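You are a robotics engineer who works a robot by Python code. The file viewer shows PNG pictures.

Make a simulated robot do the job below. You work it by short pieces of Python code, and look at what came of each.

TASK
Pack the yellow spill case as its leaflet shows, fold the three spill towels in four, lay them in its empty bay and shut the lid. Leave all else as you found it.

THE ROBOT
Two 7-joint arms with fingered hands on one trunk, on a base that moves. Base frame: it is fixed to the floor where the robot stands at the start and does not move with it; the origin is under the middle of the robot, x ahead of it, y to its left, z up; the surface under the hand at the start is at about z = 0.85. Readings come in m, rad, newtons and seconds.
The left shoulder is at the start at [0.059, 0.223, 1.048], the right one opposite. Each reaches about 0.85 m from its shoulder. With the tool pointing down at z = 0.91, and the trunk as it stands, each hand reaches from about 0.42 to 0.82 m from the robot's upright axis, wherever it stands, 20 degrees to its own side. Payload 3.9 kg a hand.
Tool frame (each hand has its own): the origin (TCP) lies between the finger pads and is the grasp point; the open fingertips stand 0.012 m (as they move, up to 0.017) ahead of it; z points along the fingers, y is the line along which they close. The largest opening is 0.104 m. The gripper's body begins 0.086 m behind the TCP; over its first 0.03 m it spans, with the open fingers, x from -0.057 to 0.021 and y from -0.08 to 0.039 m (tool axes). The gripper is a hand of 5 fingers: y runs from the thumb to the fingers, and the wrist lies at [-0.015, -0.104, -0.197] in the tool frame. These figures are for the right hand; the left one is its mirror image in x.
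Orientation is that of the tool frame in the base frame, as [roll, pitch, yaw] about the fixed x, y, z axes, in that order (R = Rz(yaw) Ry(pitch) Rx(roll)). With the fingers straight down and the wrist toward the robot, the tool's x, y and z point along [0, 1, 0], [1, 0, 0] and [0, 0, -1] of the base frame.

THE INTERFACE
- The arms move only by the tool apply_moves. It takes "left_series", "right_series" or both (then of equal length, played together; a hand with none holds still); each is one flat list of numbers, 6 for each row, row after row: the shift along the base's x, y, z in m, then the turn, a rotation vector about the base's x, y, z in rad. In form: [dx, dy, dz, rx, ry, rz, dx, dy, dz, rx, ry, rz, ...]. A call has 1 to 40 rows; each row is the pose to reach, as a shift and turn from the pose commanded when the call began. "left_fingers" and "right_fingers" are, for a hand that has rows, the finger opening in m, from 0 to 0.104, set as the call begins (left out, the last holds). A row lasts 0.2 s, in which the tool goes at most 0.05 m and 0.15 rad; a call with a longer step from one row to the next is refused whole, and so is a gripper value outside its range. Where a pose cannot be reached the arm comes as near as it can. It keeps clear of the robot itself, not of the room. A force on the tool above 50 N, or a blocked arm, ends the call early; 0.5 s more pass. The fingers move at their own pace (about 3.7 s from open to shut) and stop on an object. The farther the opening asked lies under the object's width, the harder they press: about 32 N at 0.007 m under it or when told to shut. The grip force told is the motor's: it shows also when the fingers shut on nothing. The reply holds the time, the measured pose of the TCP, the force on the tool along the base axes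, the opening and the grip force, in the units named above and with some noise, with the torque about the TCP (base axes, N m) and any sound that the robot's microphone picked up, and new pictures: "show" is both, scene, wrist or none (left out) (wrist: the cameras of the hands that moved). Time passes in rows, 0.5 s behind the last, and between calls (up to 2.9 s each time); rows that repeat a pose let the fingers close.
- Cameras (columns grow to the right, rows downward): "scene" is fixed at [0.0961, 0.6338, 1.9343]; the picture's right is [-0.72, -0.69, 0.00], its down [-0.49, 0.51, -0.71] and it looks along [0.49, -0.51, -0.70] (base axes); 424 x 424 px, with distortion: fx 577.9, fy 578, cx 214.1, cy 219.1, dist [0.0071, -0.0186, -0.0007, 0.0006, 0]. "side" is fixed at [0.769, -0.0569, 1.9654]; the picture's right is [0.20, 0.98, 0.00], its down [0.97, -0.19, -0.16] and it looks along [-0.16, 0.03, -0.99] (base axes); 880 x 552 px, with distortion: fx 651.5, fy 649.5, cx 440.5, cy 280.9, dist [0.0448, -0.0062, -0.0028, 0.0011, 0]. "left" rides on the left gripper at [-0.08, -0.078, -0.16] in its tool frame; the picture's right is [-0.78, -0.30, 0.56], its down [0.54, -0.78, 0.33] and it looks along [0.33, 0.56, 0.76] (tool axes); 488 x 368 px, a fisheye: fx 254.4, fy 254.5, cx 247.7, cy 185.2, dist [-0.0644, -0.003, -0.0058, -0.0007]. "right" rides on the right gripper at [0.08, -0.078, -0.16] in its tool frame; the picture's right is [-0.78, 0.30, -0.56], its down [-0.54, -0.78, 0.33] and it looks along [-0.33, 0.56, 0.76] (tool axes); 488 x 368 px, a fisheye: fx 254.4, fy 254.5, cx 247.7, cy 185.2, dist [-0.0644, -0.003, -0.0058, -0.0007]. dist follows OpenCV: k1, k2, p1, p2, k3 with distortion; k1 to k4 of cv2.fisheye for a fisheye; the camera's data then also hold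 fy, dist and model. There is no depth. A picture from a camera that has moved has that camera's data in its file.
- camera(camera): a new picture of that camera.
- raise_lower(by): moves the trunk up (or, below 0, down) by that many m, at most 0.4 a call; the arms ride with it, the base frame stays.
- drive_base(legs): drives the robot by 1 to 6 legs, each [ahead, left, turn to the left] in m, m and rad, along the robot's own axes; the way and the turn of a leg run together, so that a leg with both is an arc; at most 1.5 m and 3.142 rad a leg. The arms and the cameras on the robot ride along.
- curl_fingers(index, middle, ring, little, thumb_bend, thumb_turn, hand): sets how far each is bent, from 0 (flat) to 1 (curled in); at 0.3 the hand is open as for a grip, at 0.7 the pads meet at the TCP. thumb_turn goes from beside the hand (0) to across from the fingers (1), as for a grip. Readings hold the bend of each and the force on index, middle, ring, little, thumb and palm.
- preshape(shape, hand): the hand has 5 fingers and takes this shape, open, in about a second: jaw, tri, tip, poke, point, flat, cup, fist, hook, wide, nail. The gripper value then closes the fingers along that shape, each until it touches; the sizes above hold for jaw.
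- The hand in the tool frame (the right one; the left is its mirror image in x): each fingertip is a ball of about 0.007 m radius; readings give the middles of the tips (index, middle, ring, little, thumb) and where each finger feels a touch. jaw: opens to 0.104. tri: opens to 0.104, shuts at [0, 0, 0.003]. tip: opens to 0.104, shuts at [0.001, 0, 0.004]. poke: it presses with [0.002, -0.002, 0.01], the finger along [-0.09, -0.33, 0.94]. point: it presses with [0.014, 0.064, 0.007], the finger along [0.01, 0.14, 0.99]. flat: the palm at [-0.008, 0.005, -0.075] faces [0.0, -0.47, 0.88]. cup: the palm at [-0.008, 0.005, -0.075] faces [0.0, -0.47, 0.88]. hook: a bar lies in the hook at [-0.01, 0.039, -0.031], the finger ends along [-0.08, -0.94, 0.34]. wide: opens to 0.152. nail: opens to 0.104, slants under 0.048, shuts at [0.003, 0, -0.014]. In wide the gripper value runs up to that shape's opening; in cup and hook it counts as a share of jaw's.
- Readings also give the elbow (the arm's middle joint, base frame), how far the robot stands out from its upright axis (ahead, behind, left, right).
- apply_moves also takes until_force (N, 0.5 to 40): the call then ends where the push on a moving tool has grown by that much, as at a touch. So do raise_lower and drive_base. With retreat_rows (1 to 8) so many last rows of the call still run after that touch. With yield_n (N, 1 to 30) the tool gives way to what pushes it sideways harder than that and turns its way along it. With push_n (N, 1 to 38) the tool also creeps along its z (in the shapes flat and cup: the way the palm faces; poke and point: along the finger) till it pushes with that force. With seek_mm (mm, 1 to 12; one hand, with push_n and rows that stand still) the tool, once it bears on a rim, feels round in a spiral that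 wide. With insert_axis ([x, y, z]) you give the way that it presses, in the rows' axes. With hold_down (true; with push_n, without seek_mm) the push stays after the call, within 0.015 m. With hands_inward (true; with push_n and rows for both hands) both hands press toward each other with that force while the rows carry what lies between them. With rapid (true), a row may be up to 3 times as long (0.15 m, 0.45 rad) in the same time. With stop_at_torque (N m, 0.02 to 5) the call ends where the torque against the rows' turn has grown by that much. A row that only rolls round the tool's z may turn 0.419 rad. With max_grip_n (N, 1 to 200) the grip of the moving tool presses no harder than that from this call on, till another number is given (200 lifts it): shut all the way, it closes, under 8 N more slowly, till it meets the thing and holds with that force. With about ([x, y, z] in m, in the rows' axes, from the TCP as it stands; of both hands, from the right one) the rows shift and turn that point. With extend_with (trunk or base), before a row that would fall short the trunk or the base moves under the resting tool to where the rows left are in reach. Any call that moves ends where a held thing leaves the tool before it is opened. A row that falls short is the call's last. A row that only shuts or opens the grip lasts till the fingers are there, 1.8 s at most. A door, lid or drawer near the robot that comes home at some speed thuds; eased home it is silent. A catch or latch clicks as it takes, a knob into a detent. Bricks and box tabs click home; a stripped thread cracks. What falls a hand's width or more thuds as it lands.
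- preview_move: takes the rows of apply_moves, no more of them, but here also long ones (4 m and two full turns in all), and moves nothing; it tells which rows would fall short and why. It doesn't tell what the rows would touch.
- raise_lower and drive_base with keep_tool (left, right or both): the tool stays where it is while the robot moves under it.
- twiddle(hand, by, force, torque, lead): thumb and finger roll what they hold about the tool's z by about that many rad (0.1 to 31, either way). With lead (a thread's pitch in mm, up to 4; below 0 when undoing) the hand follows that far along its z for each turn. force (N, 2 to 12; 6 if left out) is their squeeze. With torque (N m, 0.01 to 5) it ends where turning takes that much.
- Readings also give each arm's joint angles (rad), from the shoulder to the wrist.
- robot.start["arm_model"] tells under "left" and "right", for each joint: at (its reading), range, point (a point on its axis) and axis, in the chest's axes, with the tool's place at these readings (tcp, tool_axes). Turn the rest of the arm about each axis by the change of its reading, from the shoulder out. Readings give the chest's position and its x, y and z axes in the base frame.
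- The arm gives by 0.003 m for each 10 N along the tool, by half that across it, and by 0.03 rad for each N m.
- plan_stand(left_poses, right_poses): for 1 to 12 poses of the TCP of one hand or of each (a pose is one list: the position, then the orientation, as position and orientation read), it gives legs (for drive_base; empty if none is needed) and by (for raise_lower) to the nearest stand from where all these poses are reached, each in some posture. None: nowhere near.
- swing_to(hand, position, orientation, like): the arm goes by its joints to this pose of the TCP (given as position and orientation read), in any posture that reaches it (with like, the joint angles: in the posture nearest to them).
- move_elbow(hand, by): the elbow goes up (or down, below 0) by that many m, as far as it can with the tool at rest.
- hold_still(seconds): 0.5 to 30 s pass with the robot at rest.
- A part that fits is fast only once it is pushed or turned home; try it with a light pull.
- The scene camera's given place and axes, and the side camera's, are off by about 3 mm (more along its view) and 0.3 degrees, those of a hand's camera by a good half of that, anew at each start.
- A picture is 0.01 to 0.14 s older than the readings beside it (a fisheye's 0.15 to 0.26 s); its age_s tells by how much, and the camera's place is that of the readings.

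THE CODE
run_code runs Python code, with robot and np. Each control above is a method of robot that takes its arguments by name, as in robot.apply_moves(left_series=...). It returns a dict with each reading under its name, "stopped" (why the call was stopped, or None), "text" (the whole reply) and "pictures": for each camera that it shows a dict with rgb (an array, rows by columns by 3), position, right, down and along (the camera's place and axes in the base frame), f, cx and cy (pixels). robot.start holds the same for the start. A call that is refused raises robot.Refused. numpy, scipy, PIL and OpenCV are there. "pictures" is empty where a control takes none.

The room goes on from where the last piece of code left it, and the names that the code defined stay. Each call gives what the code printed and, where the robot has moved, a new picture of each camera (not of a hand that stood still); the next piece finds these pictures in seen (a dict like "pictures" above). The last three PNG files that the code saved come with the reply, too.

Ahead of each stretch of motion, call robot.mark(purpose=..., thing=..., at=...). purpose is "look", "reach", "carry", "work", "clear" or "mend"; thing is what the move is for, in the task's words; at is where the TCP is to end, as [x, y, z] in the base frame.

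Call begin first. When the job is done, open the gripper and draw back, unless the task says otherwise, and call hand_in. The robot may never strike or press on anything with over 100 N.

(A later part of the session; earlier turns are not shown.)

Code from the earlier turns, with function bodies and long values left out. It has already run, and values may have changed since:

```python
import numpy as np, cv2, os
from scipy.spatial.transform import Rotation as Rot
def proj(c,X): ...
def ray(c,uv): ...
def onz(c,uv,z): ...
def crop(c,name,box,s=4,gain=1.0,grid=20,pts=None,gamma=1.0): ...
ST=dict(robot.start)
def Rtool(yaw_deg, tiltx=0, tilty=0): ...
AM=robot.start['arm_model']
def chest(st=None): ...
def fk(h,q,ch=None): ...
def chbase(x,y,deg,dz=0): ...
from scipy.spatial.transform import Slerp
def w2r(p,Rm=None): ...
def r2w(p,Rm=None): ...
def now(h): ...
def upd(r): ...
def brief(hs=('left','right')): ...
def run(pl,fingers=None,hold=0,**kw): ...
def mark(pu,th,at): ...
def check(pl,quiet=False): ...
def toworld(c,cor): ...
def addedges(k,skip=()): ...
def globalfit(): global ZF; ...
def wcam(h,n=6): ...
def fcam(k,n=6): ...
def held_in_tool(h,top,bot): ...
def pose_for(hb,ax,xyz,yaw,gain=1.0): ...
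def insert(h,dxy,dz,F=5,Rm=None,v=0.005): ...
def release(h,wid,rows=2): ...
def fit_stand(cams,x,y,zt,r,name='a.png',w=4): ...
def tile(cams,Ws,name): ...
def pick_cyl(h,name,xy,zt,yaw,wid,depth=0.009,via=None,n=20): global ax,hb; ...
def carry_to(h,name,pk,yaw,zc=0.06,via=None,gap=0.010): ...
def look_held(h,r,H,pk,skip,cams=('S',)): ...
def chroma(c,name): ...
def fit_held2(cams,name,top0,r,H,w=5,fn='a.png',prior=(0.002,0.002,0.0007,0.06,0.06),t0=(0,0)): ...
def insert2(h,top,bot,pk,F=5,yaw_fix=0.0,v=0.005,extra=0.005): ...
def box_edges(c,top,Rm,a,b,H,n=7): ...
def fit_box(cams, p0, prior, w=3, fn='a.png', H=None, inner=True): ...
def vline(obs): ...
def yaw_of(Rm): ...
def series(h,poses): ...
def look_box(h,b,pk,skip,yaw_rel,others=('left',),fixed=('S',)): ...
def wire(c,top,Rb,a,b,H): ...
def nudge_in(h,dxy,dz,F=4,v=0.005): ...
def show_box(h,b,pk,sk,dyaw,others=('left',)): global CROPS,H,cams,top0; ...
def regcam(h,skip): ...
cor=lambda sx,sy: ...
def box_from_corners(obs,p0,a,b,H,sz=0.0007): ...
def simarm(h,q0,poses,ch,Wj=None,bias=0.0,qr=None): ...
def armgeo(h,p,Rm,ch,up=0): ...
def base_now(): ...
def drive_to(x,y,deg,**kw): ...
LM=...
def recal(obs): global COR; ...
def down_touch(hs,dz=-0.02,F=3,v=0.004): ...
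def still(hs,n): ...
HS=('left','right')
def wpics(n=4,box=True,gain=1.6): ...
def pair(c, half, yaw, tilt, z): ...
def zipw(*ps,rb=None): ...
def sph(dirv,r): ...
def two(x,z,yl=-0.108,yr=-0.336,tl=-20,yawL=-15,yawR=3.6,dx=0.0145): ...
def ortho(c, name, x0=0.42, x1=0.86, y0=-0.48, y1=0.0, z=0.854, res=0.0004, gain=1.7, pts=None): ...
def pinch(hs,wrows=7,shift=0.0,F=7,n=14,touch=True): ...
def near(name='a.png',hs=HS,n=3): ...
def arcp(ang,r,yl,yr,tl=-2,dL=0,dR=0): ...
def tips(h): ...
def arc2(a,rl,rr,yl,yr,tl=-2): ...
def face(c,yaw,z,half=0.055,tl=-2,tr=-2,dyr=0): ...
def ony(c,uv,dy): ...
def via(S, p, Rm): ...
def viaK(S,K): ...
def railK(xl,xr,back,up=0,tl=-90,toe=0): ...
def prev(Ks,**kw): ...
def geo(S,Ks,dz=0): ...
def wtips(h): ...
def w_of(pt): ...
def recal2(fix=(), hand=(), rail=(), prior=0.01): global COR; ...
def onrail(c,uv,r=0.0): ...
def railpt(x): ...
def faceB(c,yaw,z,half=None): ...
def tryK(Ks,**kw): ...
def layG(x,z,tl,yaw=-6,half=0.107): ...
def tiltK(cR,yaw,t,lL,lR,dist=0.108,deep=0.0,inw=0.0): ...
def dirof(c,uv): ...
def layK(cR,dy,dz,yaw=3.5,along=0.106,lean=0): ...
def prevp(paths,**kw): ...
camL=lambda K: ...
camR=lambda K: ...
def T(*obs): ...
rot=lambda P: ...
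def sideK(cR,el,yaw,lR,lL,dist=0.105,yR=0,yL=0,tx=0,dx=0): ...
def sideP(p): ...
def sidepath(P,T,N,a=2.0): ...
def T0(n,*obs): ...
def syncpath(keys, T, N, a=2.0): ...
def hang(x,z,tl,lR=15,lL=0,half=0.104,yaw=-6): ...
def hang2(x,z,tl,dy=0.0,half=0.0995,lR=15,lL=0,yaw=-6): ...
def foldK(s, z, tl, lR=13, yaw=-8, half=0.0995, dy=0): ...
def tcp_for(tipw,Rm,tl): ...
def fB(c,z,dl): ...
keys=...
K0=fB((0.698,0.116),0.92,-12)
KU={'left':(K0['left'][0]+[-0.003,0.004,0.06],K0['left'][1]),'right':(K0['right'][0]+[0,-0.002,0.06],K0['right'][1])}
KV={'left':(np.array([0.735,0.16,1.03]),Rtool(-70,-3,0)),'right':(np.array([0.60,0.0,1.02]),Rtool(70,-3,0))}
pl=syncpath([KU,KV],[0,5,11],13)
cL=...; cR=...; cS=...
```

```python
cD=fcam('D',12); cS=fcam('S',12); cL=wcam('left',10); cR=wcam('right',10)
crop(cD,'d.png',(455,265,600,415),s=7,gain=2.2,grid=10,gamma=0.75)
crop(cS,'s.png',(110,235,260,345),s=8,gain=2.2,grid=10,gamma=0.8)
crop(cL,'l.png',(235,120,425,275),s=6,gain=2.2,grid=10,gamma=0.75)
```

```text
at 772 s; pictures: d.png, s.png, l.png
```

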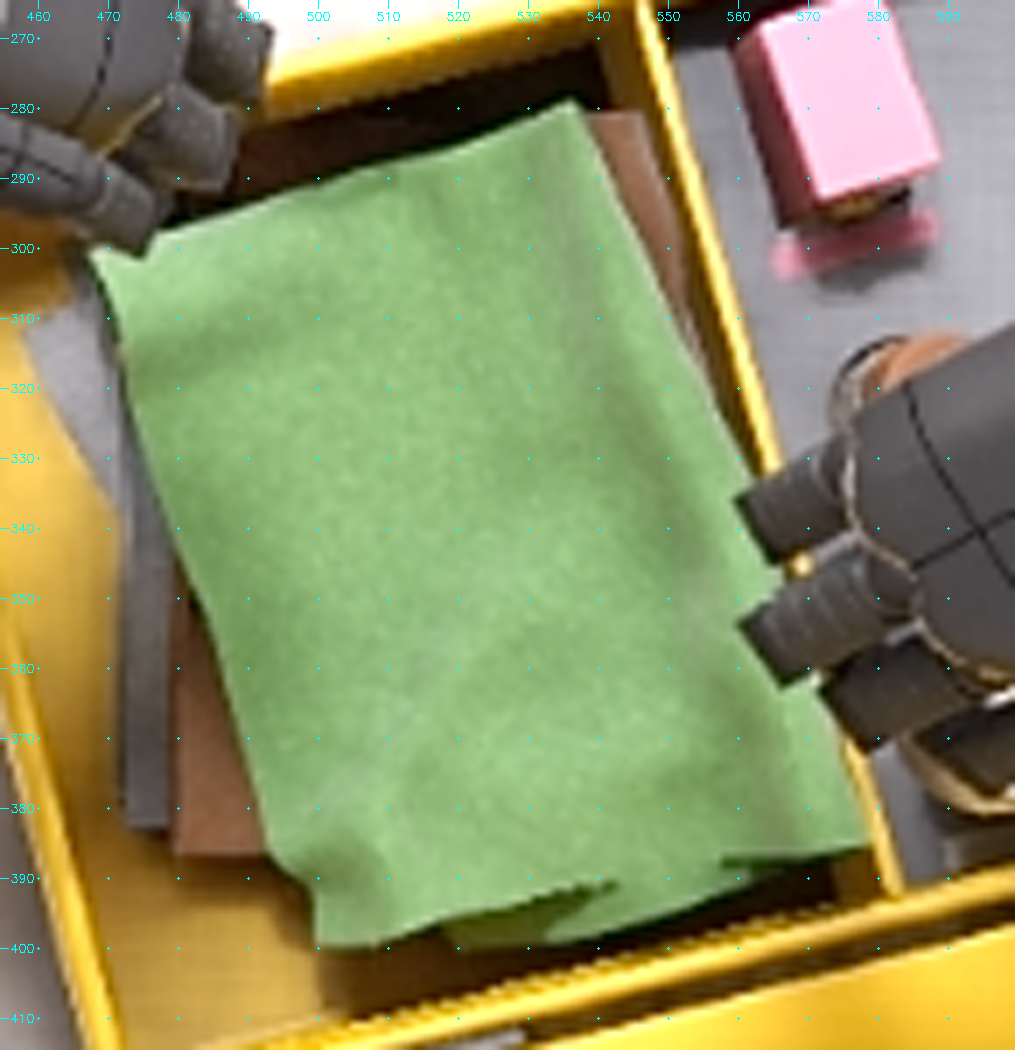

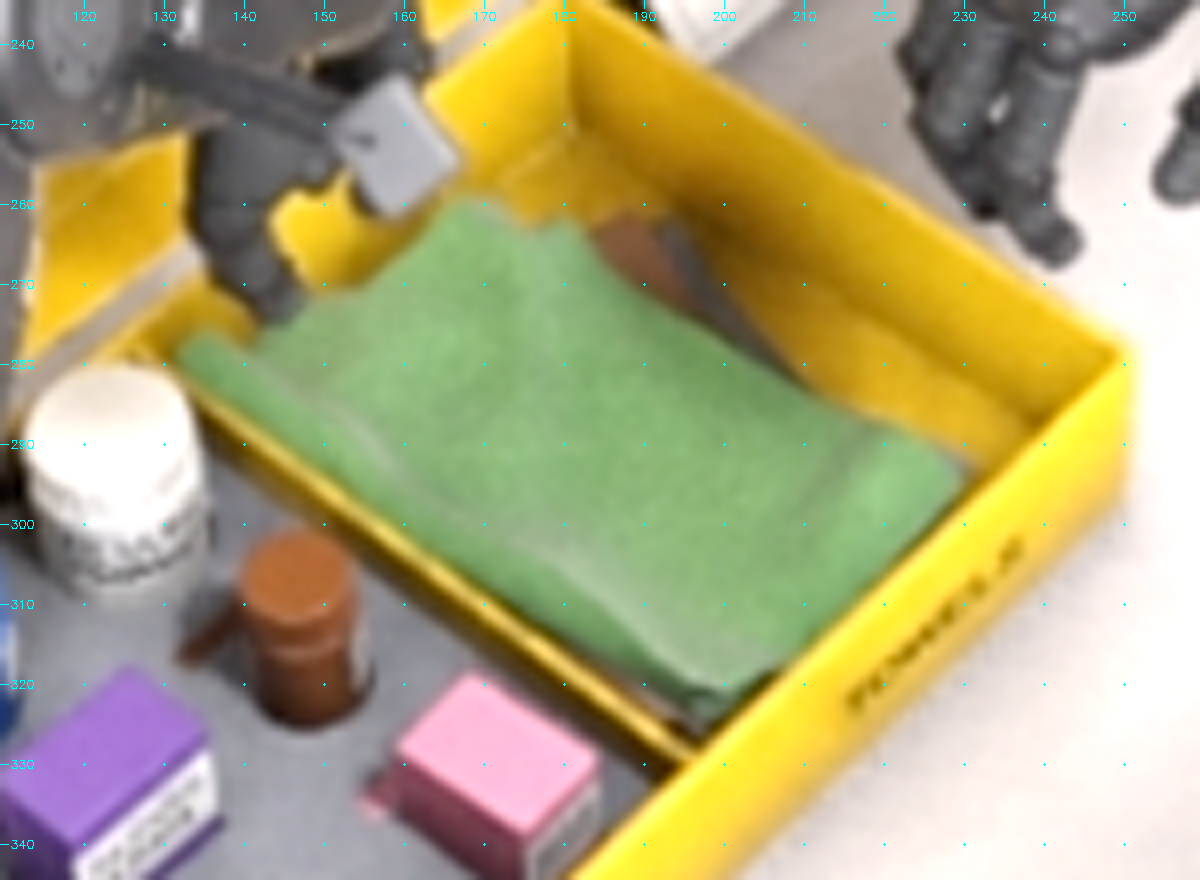

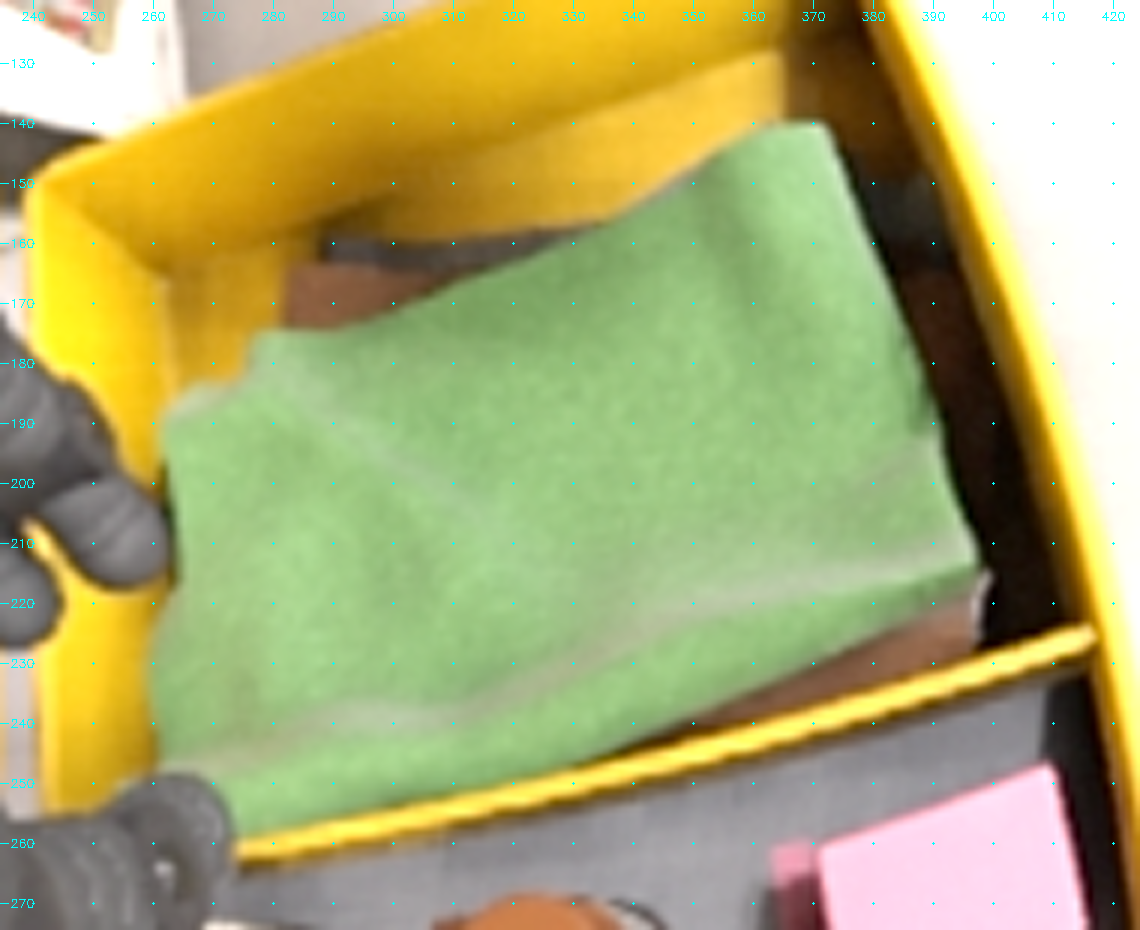

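```python
crop(cD,'d.png',(595,420,725,485),s=9,gain=1.8,grid=10)
crop(cS,'s.png',(45,155,125,225),s=12,gain=2.0,grid=10)
crop(cR,'r.png',(395,85,465,165),s=12,gain=2.0,grid=10)
print({k:np.round(v,3).tolist() for k,v in LM.items()} if isinstance(LM,dict) else LM)
```

```text
{'rimFL': [0.591, 0.372, 0.914], 'rimBL': [0.811, 0.385, 0.913], 'rimFR': [0.615, -0.03, 0.913], 'rimBR': [0.833, -0.018, 0.913], 'divF': [0.607, 0.153, 0.913], 'leafBL': [0.821, -0.056, 0.853], 'leafTL': [0.968, -0.042, 1.115], 'leafTR': [0.993, -0.457, 1.119], 'tabFR': [0.431, -0.512, 0.85], 'tabFL': [0.377, 0.364, 0.85]}
at 772 s; pictures: d.png, s.png, r.png
```

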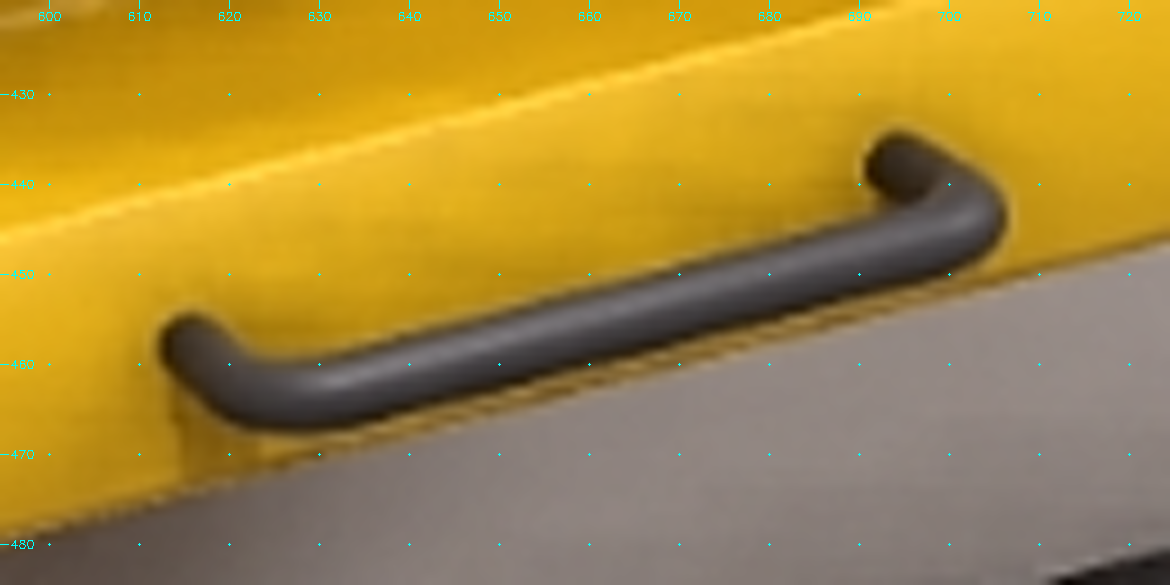

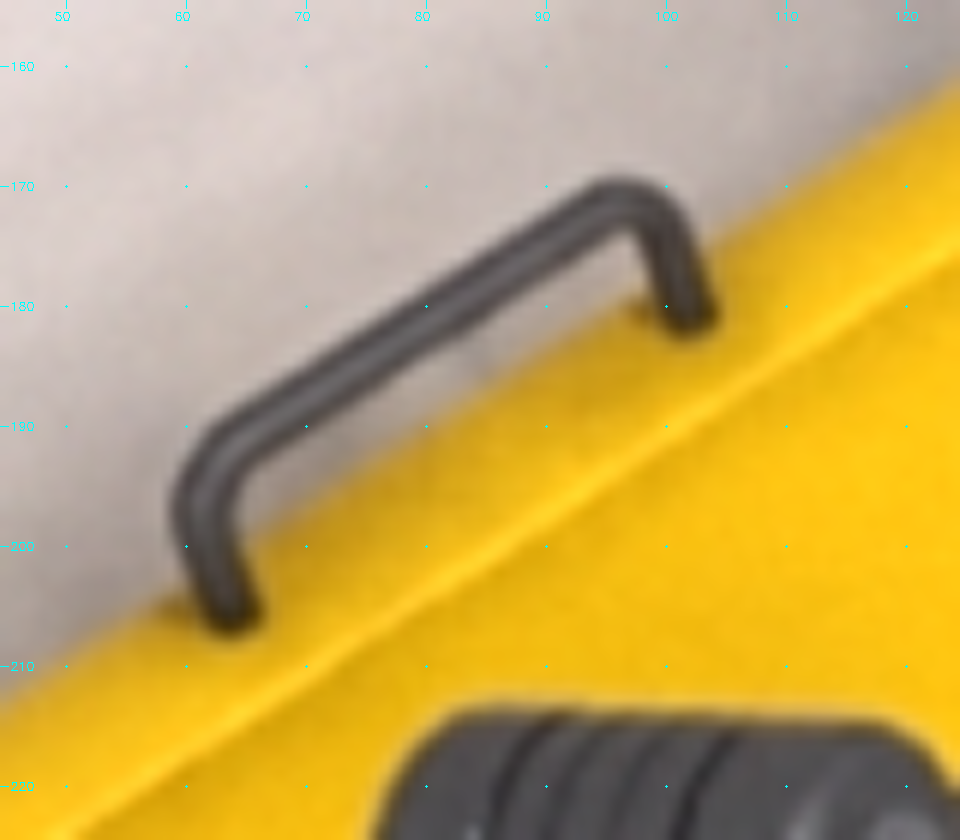

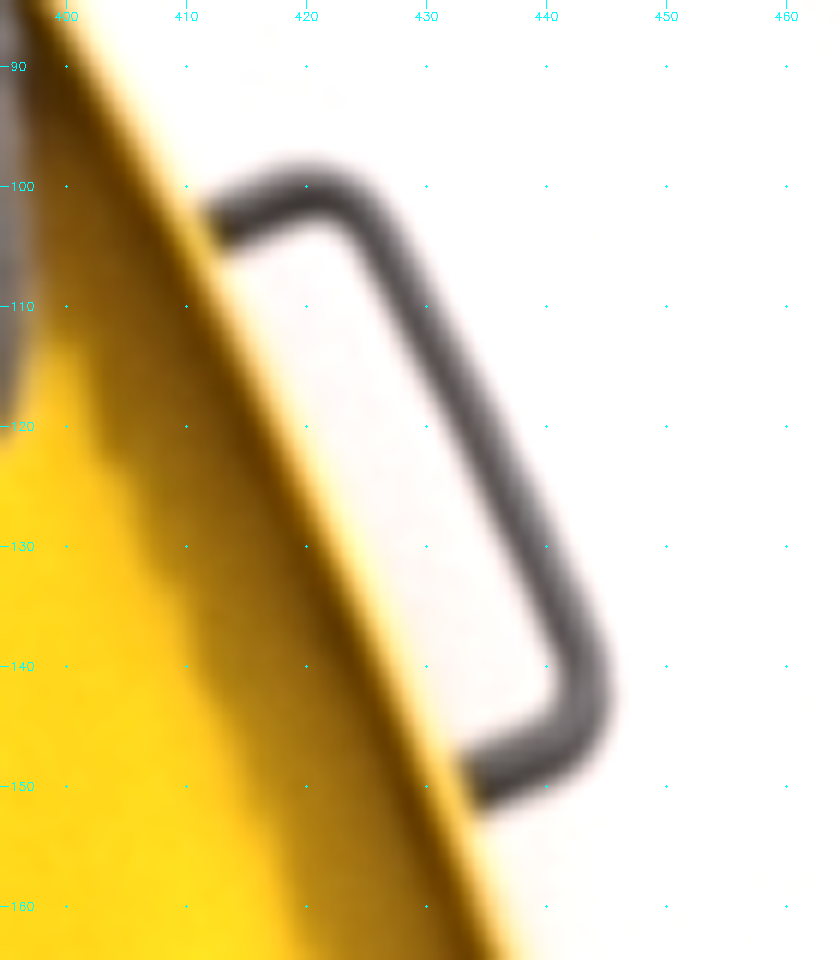

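```python
crop(cD,'d.png',(185,415,490,552),s=5,gain=1.6,grid=100)
crop(cL,'l.png',(110,5,280,150),s=7,gain=1.8,grid=100)
crop(cR,'r.png',(190,45,320,175),s=8,gain=1.8,grid=100)
```

```text
at 772 s; pictures: d.png, l.png, r.png
```

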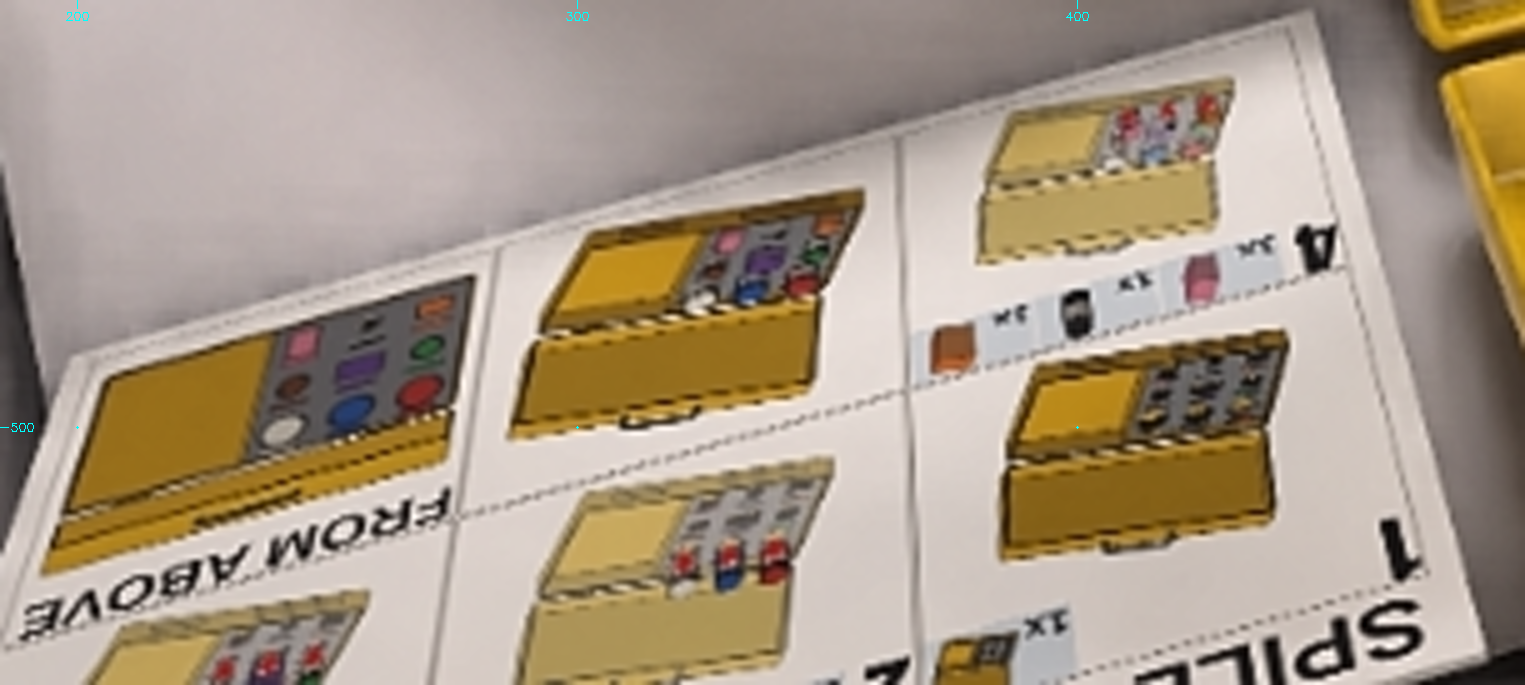

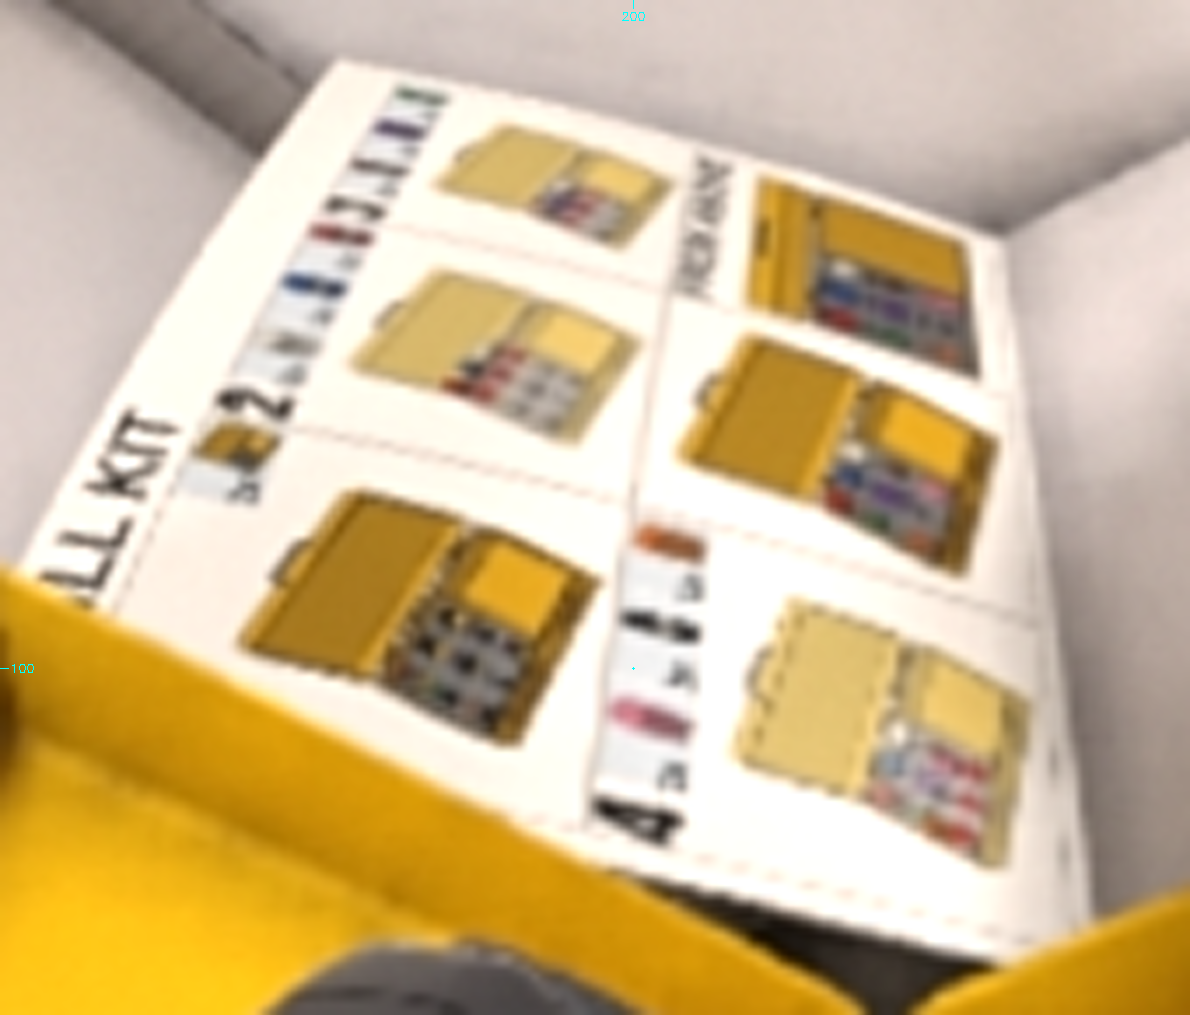

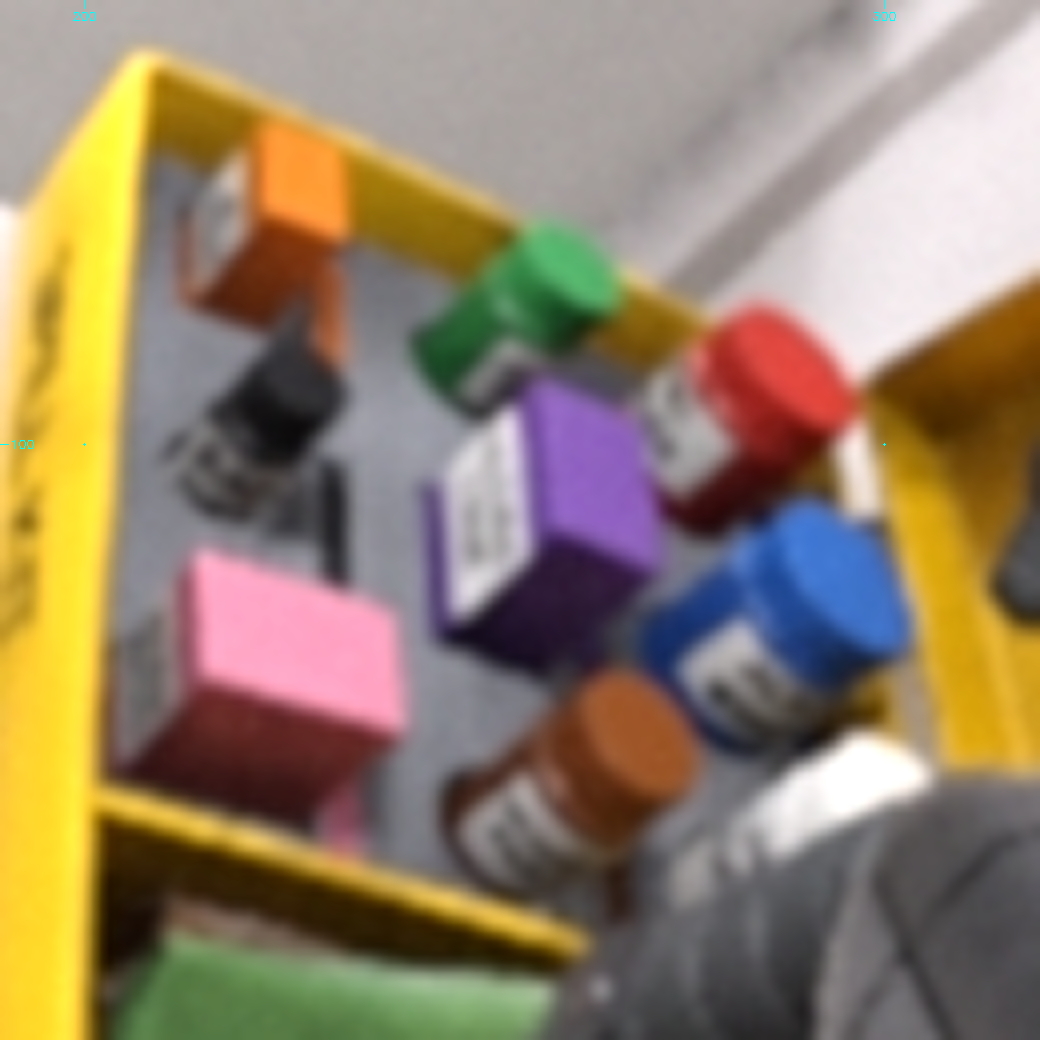

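```python
a1=T0('bend R',(cD,(624,463.5)),(cS,(97.3,171.7)),(cR,(442.3,145)))
a2=T0('bend L',(cD,(702,444.5)),(cS,(61.7,193.5)),(cR,(422.5,101)))
T0('foot R',(cD,(615.5,458)),(cS,(102,180.5)))
T0('foot L',(cD,(694,437.5)),(cS,(63.7,205.5)))
# bar axis from three image lines
def plane(c,u1,u2):
    n=np.cross(ray(c,u1),ray(c,u2)); n/=np.linalg.norm(n); return n,n@c['position']
PL=[plane(cD,(635,462),(690,447.7)),plane(cS,(67,189.3),(92,173.5)),plane(cR,(427,106.5),(441,135))]
for y in (0.15,0.19,0.23):
    A=np.array([[n[0],n[2]] for n,_ in PL]); b=np.array([d-n[1]*y for n,d in PL]); s=np.linalg.lstsq(A,b,rcond=None)[0]; print(y,s.round(4),(A@s-b).round(4))
crop(cD,'d.png',(465,345,745,440),s=5,gain=2.0,grid=10)
crop(cL,'l.png',(215,125,275,368),s=5,gain=2.0,grid=10)
```

```text
bend R [0.9002 0.1402 1.1652] [0.0016, 0.0015, 0.0017]
bend L [0.8947 0.2338 1.1684] [0.0013, 0.0003, 0.0012]
foot R [0.8942 0.1378 1.1431] [0.0005, 0.0005]
foot L [0.8888 0.2378 1.1426] [0.001, 0.001]
0.15 [0.8985 1.171 ] [ 0.  0. -0.]
0.19 [0.8963 1.1711] [ 0.0001  0.0002 -0.0001]
0.23 [0.8941 1.1711] [ 0.0002  0.0003 -0.0002]
at 772 s; pictures: d.png, l.png
```

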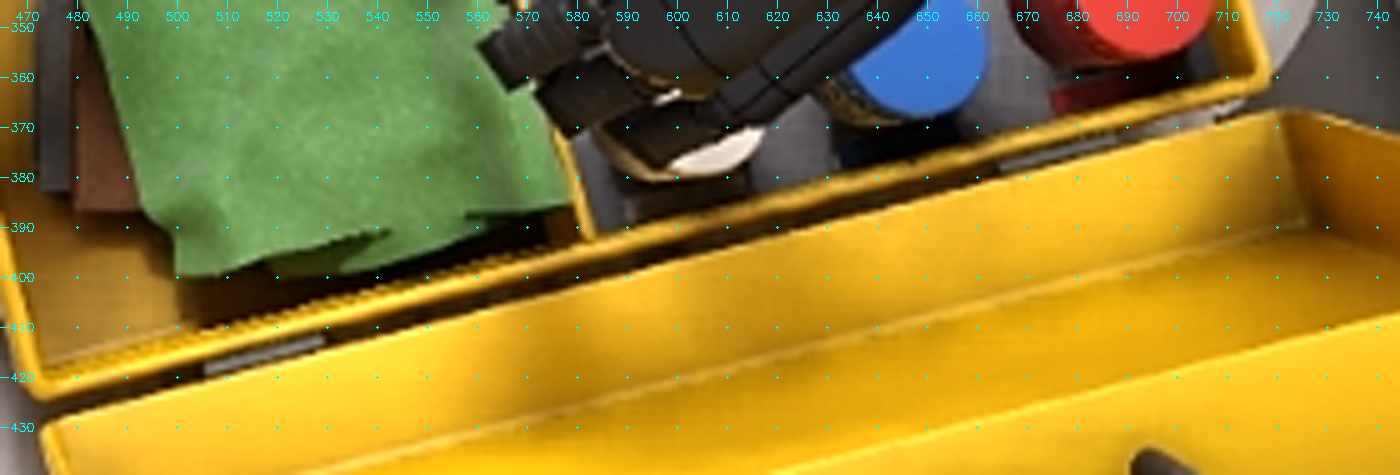

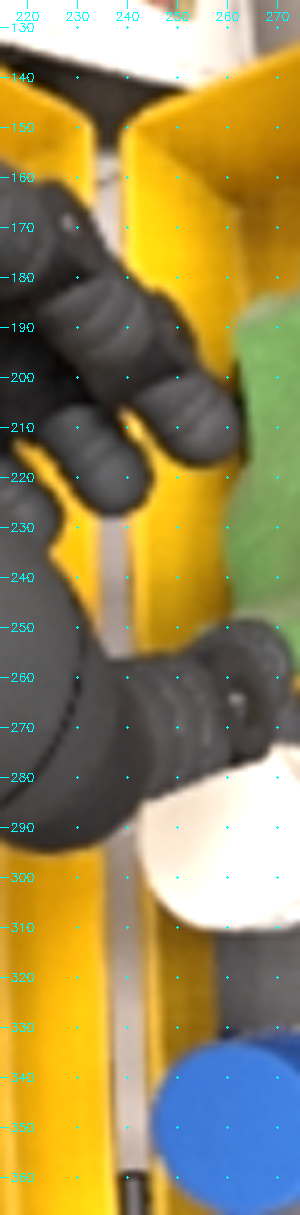

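```python
for z in (0.911,0.914,0.917): print(z,np.round(onz(cD,(517.5,415.8),z),4),np.round(onz(cD,(677,375),z),4))
print('L cam hinge',[np.round(onz(cL,(241.3,360),z),4) for z in (0.911,0.914,0.917)])
T0('hinge end',(cL,(241.2,359)),(cD,(664.5,378.2)))
yawC=3.2; ex=np.array([np.cos(np.radians(yawC)),np.sin(np.radians(yawC)),0]); ey=np.array([-ex[1],ex[0],0]); ez=np.array([0,0,1.])
h1=np.ravel(onz(cD,(517.5,415.8),0.914)); h2=np.ravel(onz(cD,(677,375),0.914)); HN=(h1+h2)/2
BAR=np.array([0.8964,0.188,1.171])
def arc(a,B=None):
    B=BAR if B is None else B
    return HN+Rot.from_rotvec(-ey*np.radians(a)).apply(B-HN)
print(HN,[np.round(arc(a),4) for a in (0,10,50,90,100)])
print('foot closed',np.round(arc(100,np.array([0.8915,0.188,1.143])),4))
def lidK(a,t0=-28,t1=-55,lean=0): return arc(a),Rtool(yawC,t0+(t1-t0)*a/100,lean)
def asrpy(K):
    p,Rm=w2r(*K); return [float(x) for x in np.r_[p,Rot.from_matrix(Rm).as_euler('xyz')]]
for h in HS:
    for t0,t1 in ((-28,-55),(-32,-48)):
        r=robot.plan_stand(**{h+'_poses':[asrpy(lidK(a,t0,t1)) for a in (0,25,50,75,100)]})
        print(h,t0,t1,{k:v for k,v in r.items() if k not in('pictures','text')} if r else r)
```

```text
0.911 [0.8363 0.0558 0.911 ] [0.8219 0.3186 0.911 ]
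0.914 [0.8361 0.0555 0.914 ] [0.8218 0.3176 0.914 ]
0.917 [0.8359 0.0552 0.917 ] [0.8216 0.3165 0.917 ]
L cam hinge [array([0.828 , 0.2984, 0.911 ]), array([0.8258, 0.2975, 0.914 ]), array([0.8237, 0.2965, 0.917 ])]
hinge end [0.8227 0.2949 0.9188] [0.0004, 0.0004]
[0.8289 0.1865 0.914 ] [array([0.8964, 0.188 , 1.171 ]), array([0.8508, 0.1855, 1.1788]), array([0.6758, 0.1757, 1.1309]), array([0.5725, 0.1699, 0.9814]), array([0.5647, 0.1695, 0.9358])]
foot closed [0.593  0.1713 0.9358]
left -28 -55 {'stopped': None, 'legs': [], 'by': 0.2}
left -32 -48 {'stopped': None, 'legs': [], 'by': 0.2}
right -28 -55 {'stopped': None, 'legs': [[0.0, 0.0, 1.047]], 'by': 0.1}
right -32 -48 {'stopped': None, 'legs': [[0.0, 0.0, 1.047]], 'by': 0.1}
at 772 s; pictures: scene, side
```

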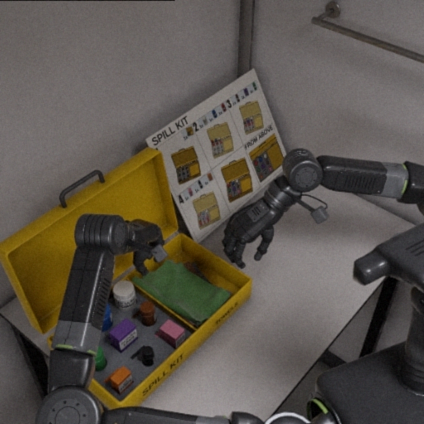

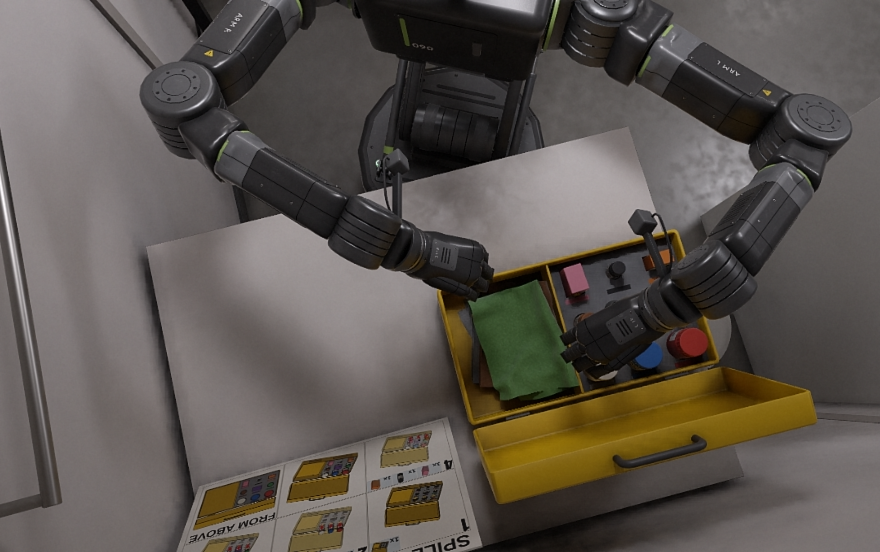

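```python
print(chest(robot.start))
```

```text
(array([0.0208, 0.001 , 1.0538]), array([[ 0.9851,  0.    ,  0.1719],
       [-0.0002,  1.    ,  0.001 ],
       [-0.1719, -0.001 ,  0.9851]]))
at 772 s; pictures: none, as the robot has not moved
```

```python
HN[2]=0.917
cp,cRm=chest(); 
def w2c(K): return w2r(*K)
q0=np.array(ST['left_joint angles'])
for dz in (0.2,):
    ch=(cp+[0,0,dz],cRm)
    for t0,t1,ln in ((-28,-55,0),(-28,-45,0),(-28,-45,-15),(-28,-55,-15),(-28,-55,15)):
        p0_,R0_=now('left'); p0_=p0_+[0,0,dz]; K0=lidK(0,t0,t1,ln)
        sl=Slerp([0,1],Rot.from_matrix([R0_,K0[1]]))
        poses=[(p0_+(K0[0]-p0_)*s,sl(s).as_matrix()) for s in np.linspace(0.1,1,10)]+[lidK(a,t0,t1,ln) for a in np.arange(4,101,4)]
        o=simarm('left',q0,[w2c(K) for K in poses],ch)
        print(dz,t0,t1,ln,'maxerr',round(max(e for _,e,_ in o),4))
        for i in (9,22,28,34): print('   ',np.round(o[i][0],2),round(o[i][1],4),'elb',np.round(r2w(o[i][2][3]),2),'wr',np.round(r2w(o[i][2][5]),2))
```

```text
0.2 -28 -55 0 maxerr 0.082
    [ 1.86  1.04 -1.62  1.73  0.56 -1.23  1.34] 0.0 elb [0.56 0.45 1.28] wr [0.71 0.19 1.3 ]
    [ 2.    0.99 -2.14  2.49  0.14 -1.95  1.99] 0.0541 elb [0.56 0.45 1.3 ] wr [0.49 0.17 1.2 ]
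    [ 0.6   0.88 -1.31  2.49 -0.92 -1.97  1.42] 0.041 elb [0.47 0.46 1.06] wr [0.39 0.17 1.08]
    [ 0.43  0.81 -1.5   2.23 -1.23 -1.95  1.69] 0.0 elb [0.43 0.46 1.02] wr [0.35 0.17 0.97]
0.2 -28 -45 0 maxerr 0.2118
    [ 1.86  1.04 -1.62  1.73  0.56 -1.23  1.34] 0.0 elb [0.56 0.45 1.28] wr [0.71 0.19 1.3 ]
    [ 1.72  1.08 -1.73  2.49  0.19 -1.92  1.77] 0.0485 elb [0.55 0.47 1.25] wr [0.49 0.17 1.22]
    [ 2.08  0.41 -2.55  2.49  0.44 -1.99  2.79] 0.0973 elb [0.6  0.27 1.35] wr [0.43 0.13 1.13]
    [ 1.72  0.2  -2.55  2.4   0.42 -1.99  2.98] 0.2118 elb [0.6  0.2  1.24] wr [0.37 0.12 1.06]
0.2 -28 -45 -15 maxerr 0.111
    [ 1.81  1.12 -1.58  1.76  0.57 -1.08  1.54] 0.0 elb [0.54 0.48 1.27] wr [0.71 0.22 1.29]
    [ 1.62  1.2  -1.67  2.49  0.1  -1.77  1.97] 0.073 elb [0.53 0.5  1.24] wr [0.5  0.2  1.21]
    [ 0.68  1.   -1.33  2.49 -0.68 -1.94  1.79] 0.0849 elb [0.48 0.48 1.09] wr [0.42 0.18 1.08]
    [ 0.49  0.9  -1.52  2.35 -1.02 -1.91  1.99] 0.0 elb [0.45 0.47 1.05] wr [0.35 0.19 1.  ]
0.2 -28 -55 -15 maxerr 0.0915
    [ 1.81  1.12 -1.58  1.76  0.57 -1.08  1.54] 0.0 elb [0.54 0.48 1.27] wr [0.71 0.22 1.29]
    [ 1.57  1.16 -1.72  2.49 -0.06 -1.85  1.99] 0.0724 elb [0.53 0.49 1.23] wr [0.49 0.19 1.19]
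    [ 0.59  0.94 -1.34  2.49 -0.92 -1.94  1.74] 0.0454 elb [0.47 0.48 1.07] wr [0.39 0.18 1.07]
    [ 0.42  0.83 -1.5   2.22 -1.23 -1.95  1.99] 0.0 elb [0.43 0.46 1.03] wr [0.35 0.18 0.96]
0.2 -28 -55 15 maxerr 0.269
    [ 1.9   0.94 -1.68  1.69  0.54 -1.36  1.17] 0.0 elb [0.57 0.43 1.29] wr [0.71 0.16 1.3 ]
    [ 2.29  0.73 -2.44  2.49  0.39 -1.95  2.07] 0.0315 elb [0.57 0.38 1.38] wr [0.48 0.15 1.2 ]
    [ 2.15 -0.05 -2.55  2.49  0.89 -1.99  2.98] 0.1419 elb [0.55 0.13 1.37] wr [0.37 0.1  1.13]
    [ 1.77 -0.22 -2.55  2.32  0.9  -1.99  2.98] 0.269 elb [0.54 0.08 1.25] wr [0.31 0.08 1.05]
at 772 s; pictures: none, as the robot has not moved
```

```python
b=base_now(); print(b,np.degrees(b[2]))
def trial(h,x,y,deg,dz,t0,t1,ln=0,verbose=False):
    ch=chbase(x,y,deg,dz); q=np.array(ST[h+'_joint angles']); p0_,R0_,_,_=fk(h,q,ch); K0=lidK(0,t0,t1,ln)
    sl=Slerp([0,1],Rot.from_matrix([R0_,K0[1]]))
    poses=[(p0_+(K0[0]-p0_)*s,sl(s).as_matrix()) for s in np.linspace(0.1,1,10)]+[lidK(a,t0,t1,ln) for a in np.arange(5,101,5)]
    o=simarm(h,q,poses,ch); rg=np.array(AM[h]['range'])
    Q=np.array([a for a,_,_ in o[9:]]); mg=np.minimum(Q-rg[:,0],rg[:,1]-Q).min(0); err=max(e for _,e,_ in o[9:])
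    if verbose:
        for i in (9,14,19,24,29): print('   ',np.round(o[i][0],2),round(o[i][1],4),'elb',np.round(o[i][2][3],2),'wr',np.round(o[i][2][5],2))
    return err,mg,Q[:,3].min(),Q[:,3].max()
res=[]
for deg in (0,10,20):
    for dz in (0,0.1):
        for t0,t1,ln in ((-30,-55,0),(-35,-55,12),(-35,-55,20)):
            e,mg,a_,b_=trial('right',b[0],b[1],deg,dz,t0,t1,ln); print('R',deg,dz,t0,t1,ln,round(e,4),mg.round(2),round(a_,2),round(b_,2))
for back in (0.1,0.15,0.2):
    for deg in (-24,-10):
        for dz in (0,0.1,0.2):
            th=np.radians((deg-24)/2); x,y=b[0]-back*np.cos(th),b[1]-back*np.sin(th)
            e,mg,a_,b_=trial('left',x,y,deg,dz,-30,-55,0); print('L',back,deg,dz,round(e,4),mg.round(2),round(a_,2),round(b_,2))
```

```text
[ 0.1361  0.0962 -0.4185] -23.979797489088536
R 0 0 -30 -55 0 0.0099 [0.56 0.06 0.4  0.28 1.72 0.04 0.37] 0.31 2.22
R 0 0 -35 -55 12 0.0 [0.2  0.04 0.37 0.27 1.47 0.06 0.1 ] 0.62 2.24
R 0 0 -35 -55 20 0.0046 [0.22 0.08 0.38 0.26 1.49 0.02 0.02] 0.7 2.26
R 0 0.1 -30 -55 0 0.0383 [0.39 0.02 0.18 0.35 1.57 0.02 0.3 ] 0.69 2.16
R 0 0.1 -35 -55 12 0.04 [0.58 0.02 0.16 0.33 1.89 0.02 0.07] 0.91 2.18
R 0 0.1 -35 -55 20 0.0495 [0.65 0.02 0.17 0.32 1.96 0.02 0.02] 0.96 2.19
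R 10 0 -30 -55 0 0.0 [0.2  0.05 0.3  0.18 1.49 0.07 0.14] 0.75 2.33
R 10 0 -35 -55 12 0.015 [0.31 0.12 0.31 0.16 1.7  0.02 0.02] 0.97 2.35
R 10 0 -35 -55 20 0.0472 [0.35 0.2  0.34 0.15 1.75 0.02 0.02] 1.03 2.36
R 10 0.1 -30 -55 0 0.0475 [0.48 0.02 0.08 0.24 1.77 0.02 0.05] 1.03 2.27
R 10 0.1 -35 -55 12 0.0711 [0.62 0.04 0.11 0.22 2.05 0.02 0.02] 1.18 2.29
R 10 0.1 -35 -55 20 0.1033 [0.66 0.15 0.15 0.21 2.11 0.02 0.02] 1.23 2.31
R 20 0 -30 -55 0 0.003 [0.25 0.11 0.22 0.07 1.65 0.02 0.02] 1.06 2.45
R 20 0 -35 -55 12 0.0526 [0.35 0.24 0.26 0.05 1.86 0.02 0.02] 1.23 2.47
R 20 0 -35 -55 20 0.0859 [0.4  0.33 0.29 0.04 1.9  0.02 0.02] 1.27 2.48
R 20 0.1 -30 -55 0 0.0611 [0.48 0.02 0.03 0.12 1.9  0.02 0.02] 1.28 2.39
R 20 0.1 -35 -55 12 0.1179 [0.52 0.17 0.08 0.1  2.05 0.02 0.02] 1.41 2.41
R 20 0.1 -35 -55 20 0.1541 [0.56 0.3  0.12 0.09 2.14 0.02 0.02] 1.44 2.42
L 0.1 -24 0 0.0622 [0.47 0.74 0.02 0.02 1.95 0.02 0.31] 0.9 2.49
L 0.1 -24 0.1 0.1079 [0.7  0.95 0.02 0.03 2.11 0.02 0.54] 1.15 2.48
L 0.1 -24 0.2 0.0 [1.1  1.18 0.67 0.16 2.04 0.05 1.13] 1.25 2.35
L 0.1 -10 0 0.0064 [0.64 0.47 0.09 0.13 1.72 0.06 0.43] 0.28 2.38
L 0.1 -10 0.1 0.0373 [0.87 0.56 0.02 0.21 1.96 0.02 0.38] 0.72 2.3
L 0.1 -10 0.2 0.0 [1.09 0.75 0.47 0.34 2.18 0.06 0.95] 0.87 2.17
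L 0.15 -24 0 0.0167 [0.66 0.68 0.1  0.12 1.81 0.02 0.63] 0.26 2.39
L 0.15 -24 0.1 0.0 [0.88 0.93 0.62 0.2  2.04 0.05 1.12] 0.77 2.32
L 0.15 -24 0.2 0.0 [1.1  1.01 0.58 0.33 2.22 0.06 0.99] 0.92 2.19
L 0.15 -10 0 0.0591 [0.7  0.38 0.47 0.11 1.74 0.12 0.97] 0.14 2.21
L 0.15 -10 0.1 0.0276 [0.83 0.45 0.36 0.23 1.8  0.09 0.86] 0.27 2.13
L 0.15 -10 0.2 0.0103 [1.05 0.45 0.4  0.23 1.95 0.15 0.84] 0.26 2.01
L 0.2 -24 0 0.0524 [0.72 0.58 0.51 0.09 1.84 0.08 1.04] 0.13 2.22
L 0.2 -24 0.1 0.0203 [0.84 0.69 0.42 0.24 1.87 0.06 0.9 ] 0.28 2.14
L 0.2 -24 0.2 0.0011 [1.06 0.62 0.47 0.11 1.95 0.12 0.83] 0.14 2.02
L 0.2 -10 0 0.1143 [0.75 0.35 0.51 0.08 1.69 0.27 1.  ] 0.11 2.03
L 0.2 -10 0.1 0.3092 [0.99 0.02 0.99 0.02 1.87 0.76 0.73] 0.05 0.14
L 0.2 -10 0.2 0.0682 [1.1  0.37 0.49 0.1  2.   0.31 0.86] 0.13 1.82
at 772 s; pictures: none, as the robot has not moved
```

```python
for back,deg,dz in ((0.11,-24,0.2),(0.13,-24,0.2),(0.11,-17,0.2),(0.13,-24,0.16)):
    th=np.radians((deg-24)/2); x,y=b[0]-back*np.cos(th),b[1]-back*np.sin(th)
    for t0,t1,ln in ((-28,-55,0),(-25,-45,0),(-25,-50,-8)):
        e,mg,a_,b_=trial('left',x,y,deg,dz,t0,t1,ln); print('L',back,deg,dz,t0,t1,ln,round(e,4),mg.round(2),round(a_,2),round(b_,2))
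th=np.radians(-24); x,y=b[0]-0.13*np.cos(th),b[1]-0.13*np.sin(th); print(x,y)
trial('left',x,y,-24,0.2,-28,-52,0,True)
ch=chbase(x,y,-24,0.2); q=np.array(ST['right_joint angles']); p0_,R0_,pts,_=fk('right',q,ch); print(p0_,pts[3])
for tgt in ([0.44,-0.17,1.10],[0.46,-0.14,1.05]):
    Kt=(np.array(tgt),Rtool(10,-10,0)); sl=Slerp([0,1],Rot.from_matrix([R0_,Kt[1]]))
    o=simarm('right',q,[(p0_+(Kt[0]-p0_)*s,sl(s).as_matrix()) for s in np.linspace(0.1,1,10)],ch)
    print([np.round(a[2][3],2).tolist() for a in o[1::2]],round(o[-1][1],4))
print([np.round(railpt(s),3) for s in (0.0,0.2,0.5,0.8)])
```

```text
L 0.11 -24 0.2 -28 -55 0 0.0 [1.08 1.14 0.66 0.19 2.08 0.05 1.12] 1.17 2.32
L 0.11 -24 0.2 -25 -45 0 0.0 [1.04 1.12 0.6  0.17 2.13 0.05 1.03] 1.12 2.34
L 0.11 -24 0.2 -25 -50 -8 0.0 [1.07 1.17 0.61 0.17 2.11 0.05 0.92] 1.15 2.35
L 0.13 -24 0.2 -28 -55 0 0.0 [1.08 1.07 0.63 0.26 2.17 0.05 1.06] 1.03 2.26
L 0.13 -24 0.2 -25 -45 0 0.0 [1.04 1.05 0.53 0.24 2.1  0.06 0.94] 0.98 2.27
L 0.13 -24 0.2 -25 -50 -8 0.0 [1.07 1.1  0.58 0.23 2.08 0.06 0.85] 1.02 2.28
L 0.11 -17 0.2 -28 -55 0 0.0 [1.07 0.92 0.56 0.28 2.17 0.05 1.03] 0.98 2.23
L 0.11 -17 0.2 -25 -45 0 0.0 [1.03 0.9  0.44 0.26 2.07 0.06 0.88] 0.92 2.25
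L 0.11 -17 0.2 -25 -50 -8 0.0 [1.06 0.95 0.52 0.25 2.05 0.06 0.82] 0.96 2.26
L 0.13 -24 0.16 -28 -55 0 0.0 [0.99 1.05 0.63 0.2  2.12 0.05 1.11] 1.0 2.31
L 0.13 -24 0.16 -25 -45 0 0.0 [0.95 1.02 0.57 0.19 2.03 0.05 1.02] 0.93 2.33
L 0.13 -24 0.16 -25 -50 -8 0.0 [0.98 1.08 0.57 0.18 2.   0.05 0.9 ] 0.98 2.34
0.01736206370590372 0.149036724634409
    [ 1.86  0.67 -1.64  1.03  0.67 -0.95  1.15] 0.0 elb [0.48 0.39 1.28] wr [0.71 0.19 1.3 ]
    [ 1.89  0.89 -1.67  1.69  0.44 -1.29  1.46] 0.0 elb [0.46 0.46 1.28] wr [0.59 0.19 1.28]
    [ 1.79  0.96 -1.74  2.12  0.19 -1.61  1.71] 0.0 elb [0.45 0.48 1.25] wr [0.47 0.18 1.22]
    [ 1.58  0.86 -1.92  2.26 -0.16 -1.9   1.92] 0.0 elb [0.46 0.45 1.2 ] wr [0.39 0.17 1.11]
    [ 1.12  0.75 -1.85  2.05 -0.61 -1.95  1.96] 0.0 elb [0.43 0.44 1.1 ] wr [0.35 0.17 0.98]
[0.4772 0.0481 1.2082] [ 0.2327 -0.266   1.3427]
[[0.2, -0.31, 1.34], [0.16, -0.34, 1.34], [0.12, -0.36, 1.34], [0.09, -0.37, 1.34], [0.07, -0.39, 1.32]] 0.0
[[0.2, -0.3, 1.34], [0.17, -0.33, 1.34], [0.14, -0.35, 1.34], [0.13, -0.36, 1.33], [0.11, -0.37, 1.3]] 0.0
[array([ 0.   , -0.48 ,  1.329]), array([ 0.2  , -0.467,  1.329]), array([ 0.5  , -0.449,  1.329]), array([ 0.8  , -0.43 ,  1.329])]
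at 772 s; pictures: none, as the robot has not moved
```

```python
mark('reach','lid handle of the yellow spill case',BAR)
upd(robot.drive_base(legs=[[-0.13,0.0,0.0]])); print(ST['stopped'],base_now())
upd(robot.raise_lower(by=0.19)); brief(HS); print(base_now(),ST['chest position'],ST['trunk travel left (down, up)'])
cL=wcam('left',6); cR=wcam('right',6); cD=fcam('D',4)
pts=[proj(cL,np.array(v))[0] for v in LM.values()]
crop(cL,'l.png',(0,0,488,368),s=3,gain=1.6,grid=20,pts=pts)
crop(cR,'r.png',(0,0,488,368),s=3,gain=1.6,grid=20,pts=[proj(cR,np.array(v))[0] for v in list(LM.values())+[[0.8985,0.15,1.171],[0.8941,0.23,1.171]]])
```

```text
None [ 0.0218  0.1516 -0.4175]
t 776.2 stopped: None
  left [0.6156 0.213  1.2193] yaw -69.9 z [ 0.015 -0.046 -0.999] F [-0.8, -0.2, 0.1] w 0.0252 g 0.0 ff [0.0, 0.0, 0.0, 0.0, 0.0, 0.1] 
    q [ 1.39  0.92 -0.76  1.48  1.59 -1.56 -0.28] elb [0.418, 0.497, 1.234]
  right [0.4804 0.0546 1.2098] yaw 70.1 z [ 0.026  0.046 -0.999] F [0.1, -0.9, -0.4] w 0.0255 g 0.0 ff [0.1, 0.0, 0.1, 0.0, 0.1, 0.0] 
    q [ 1.49  0.08 -0.92  1.27  1.61 -1.53 -0.48] elb [0.231, -0.197, 1.242]
[ 0.0218  0.1516 -0.4195] [-0.0029, 0.1693, 1.2569] [-0.37, 0.021]
at 776 s; pictures: scene, right, left, side, l.png, r.png
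```

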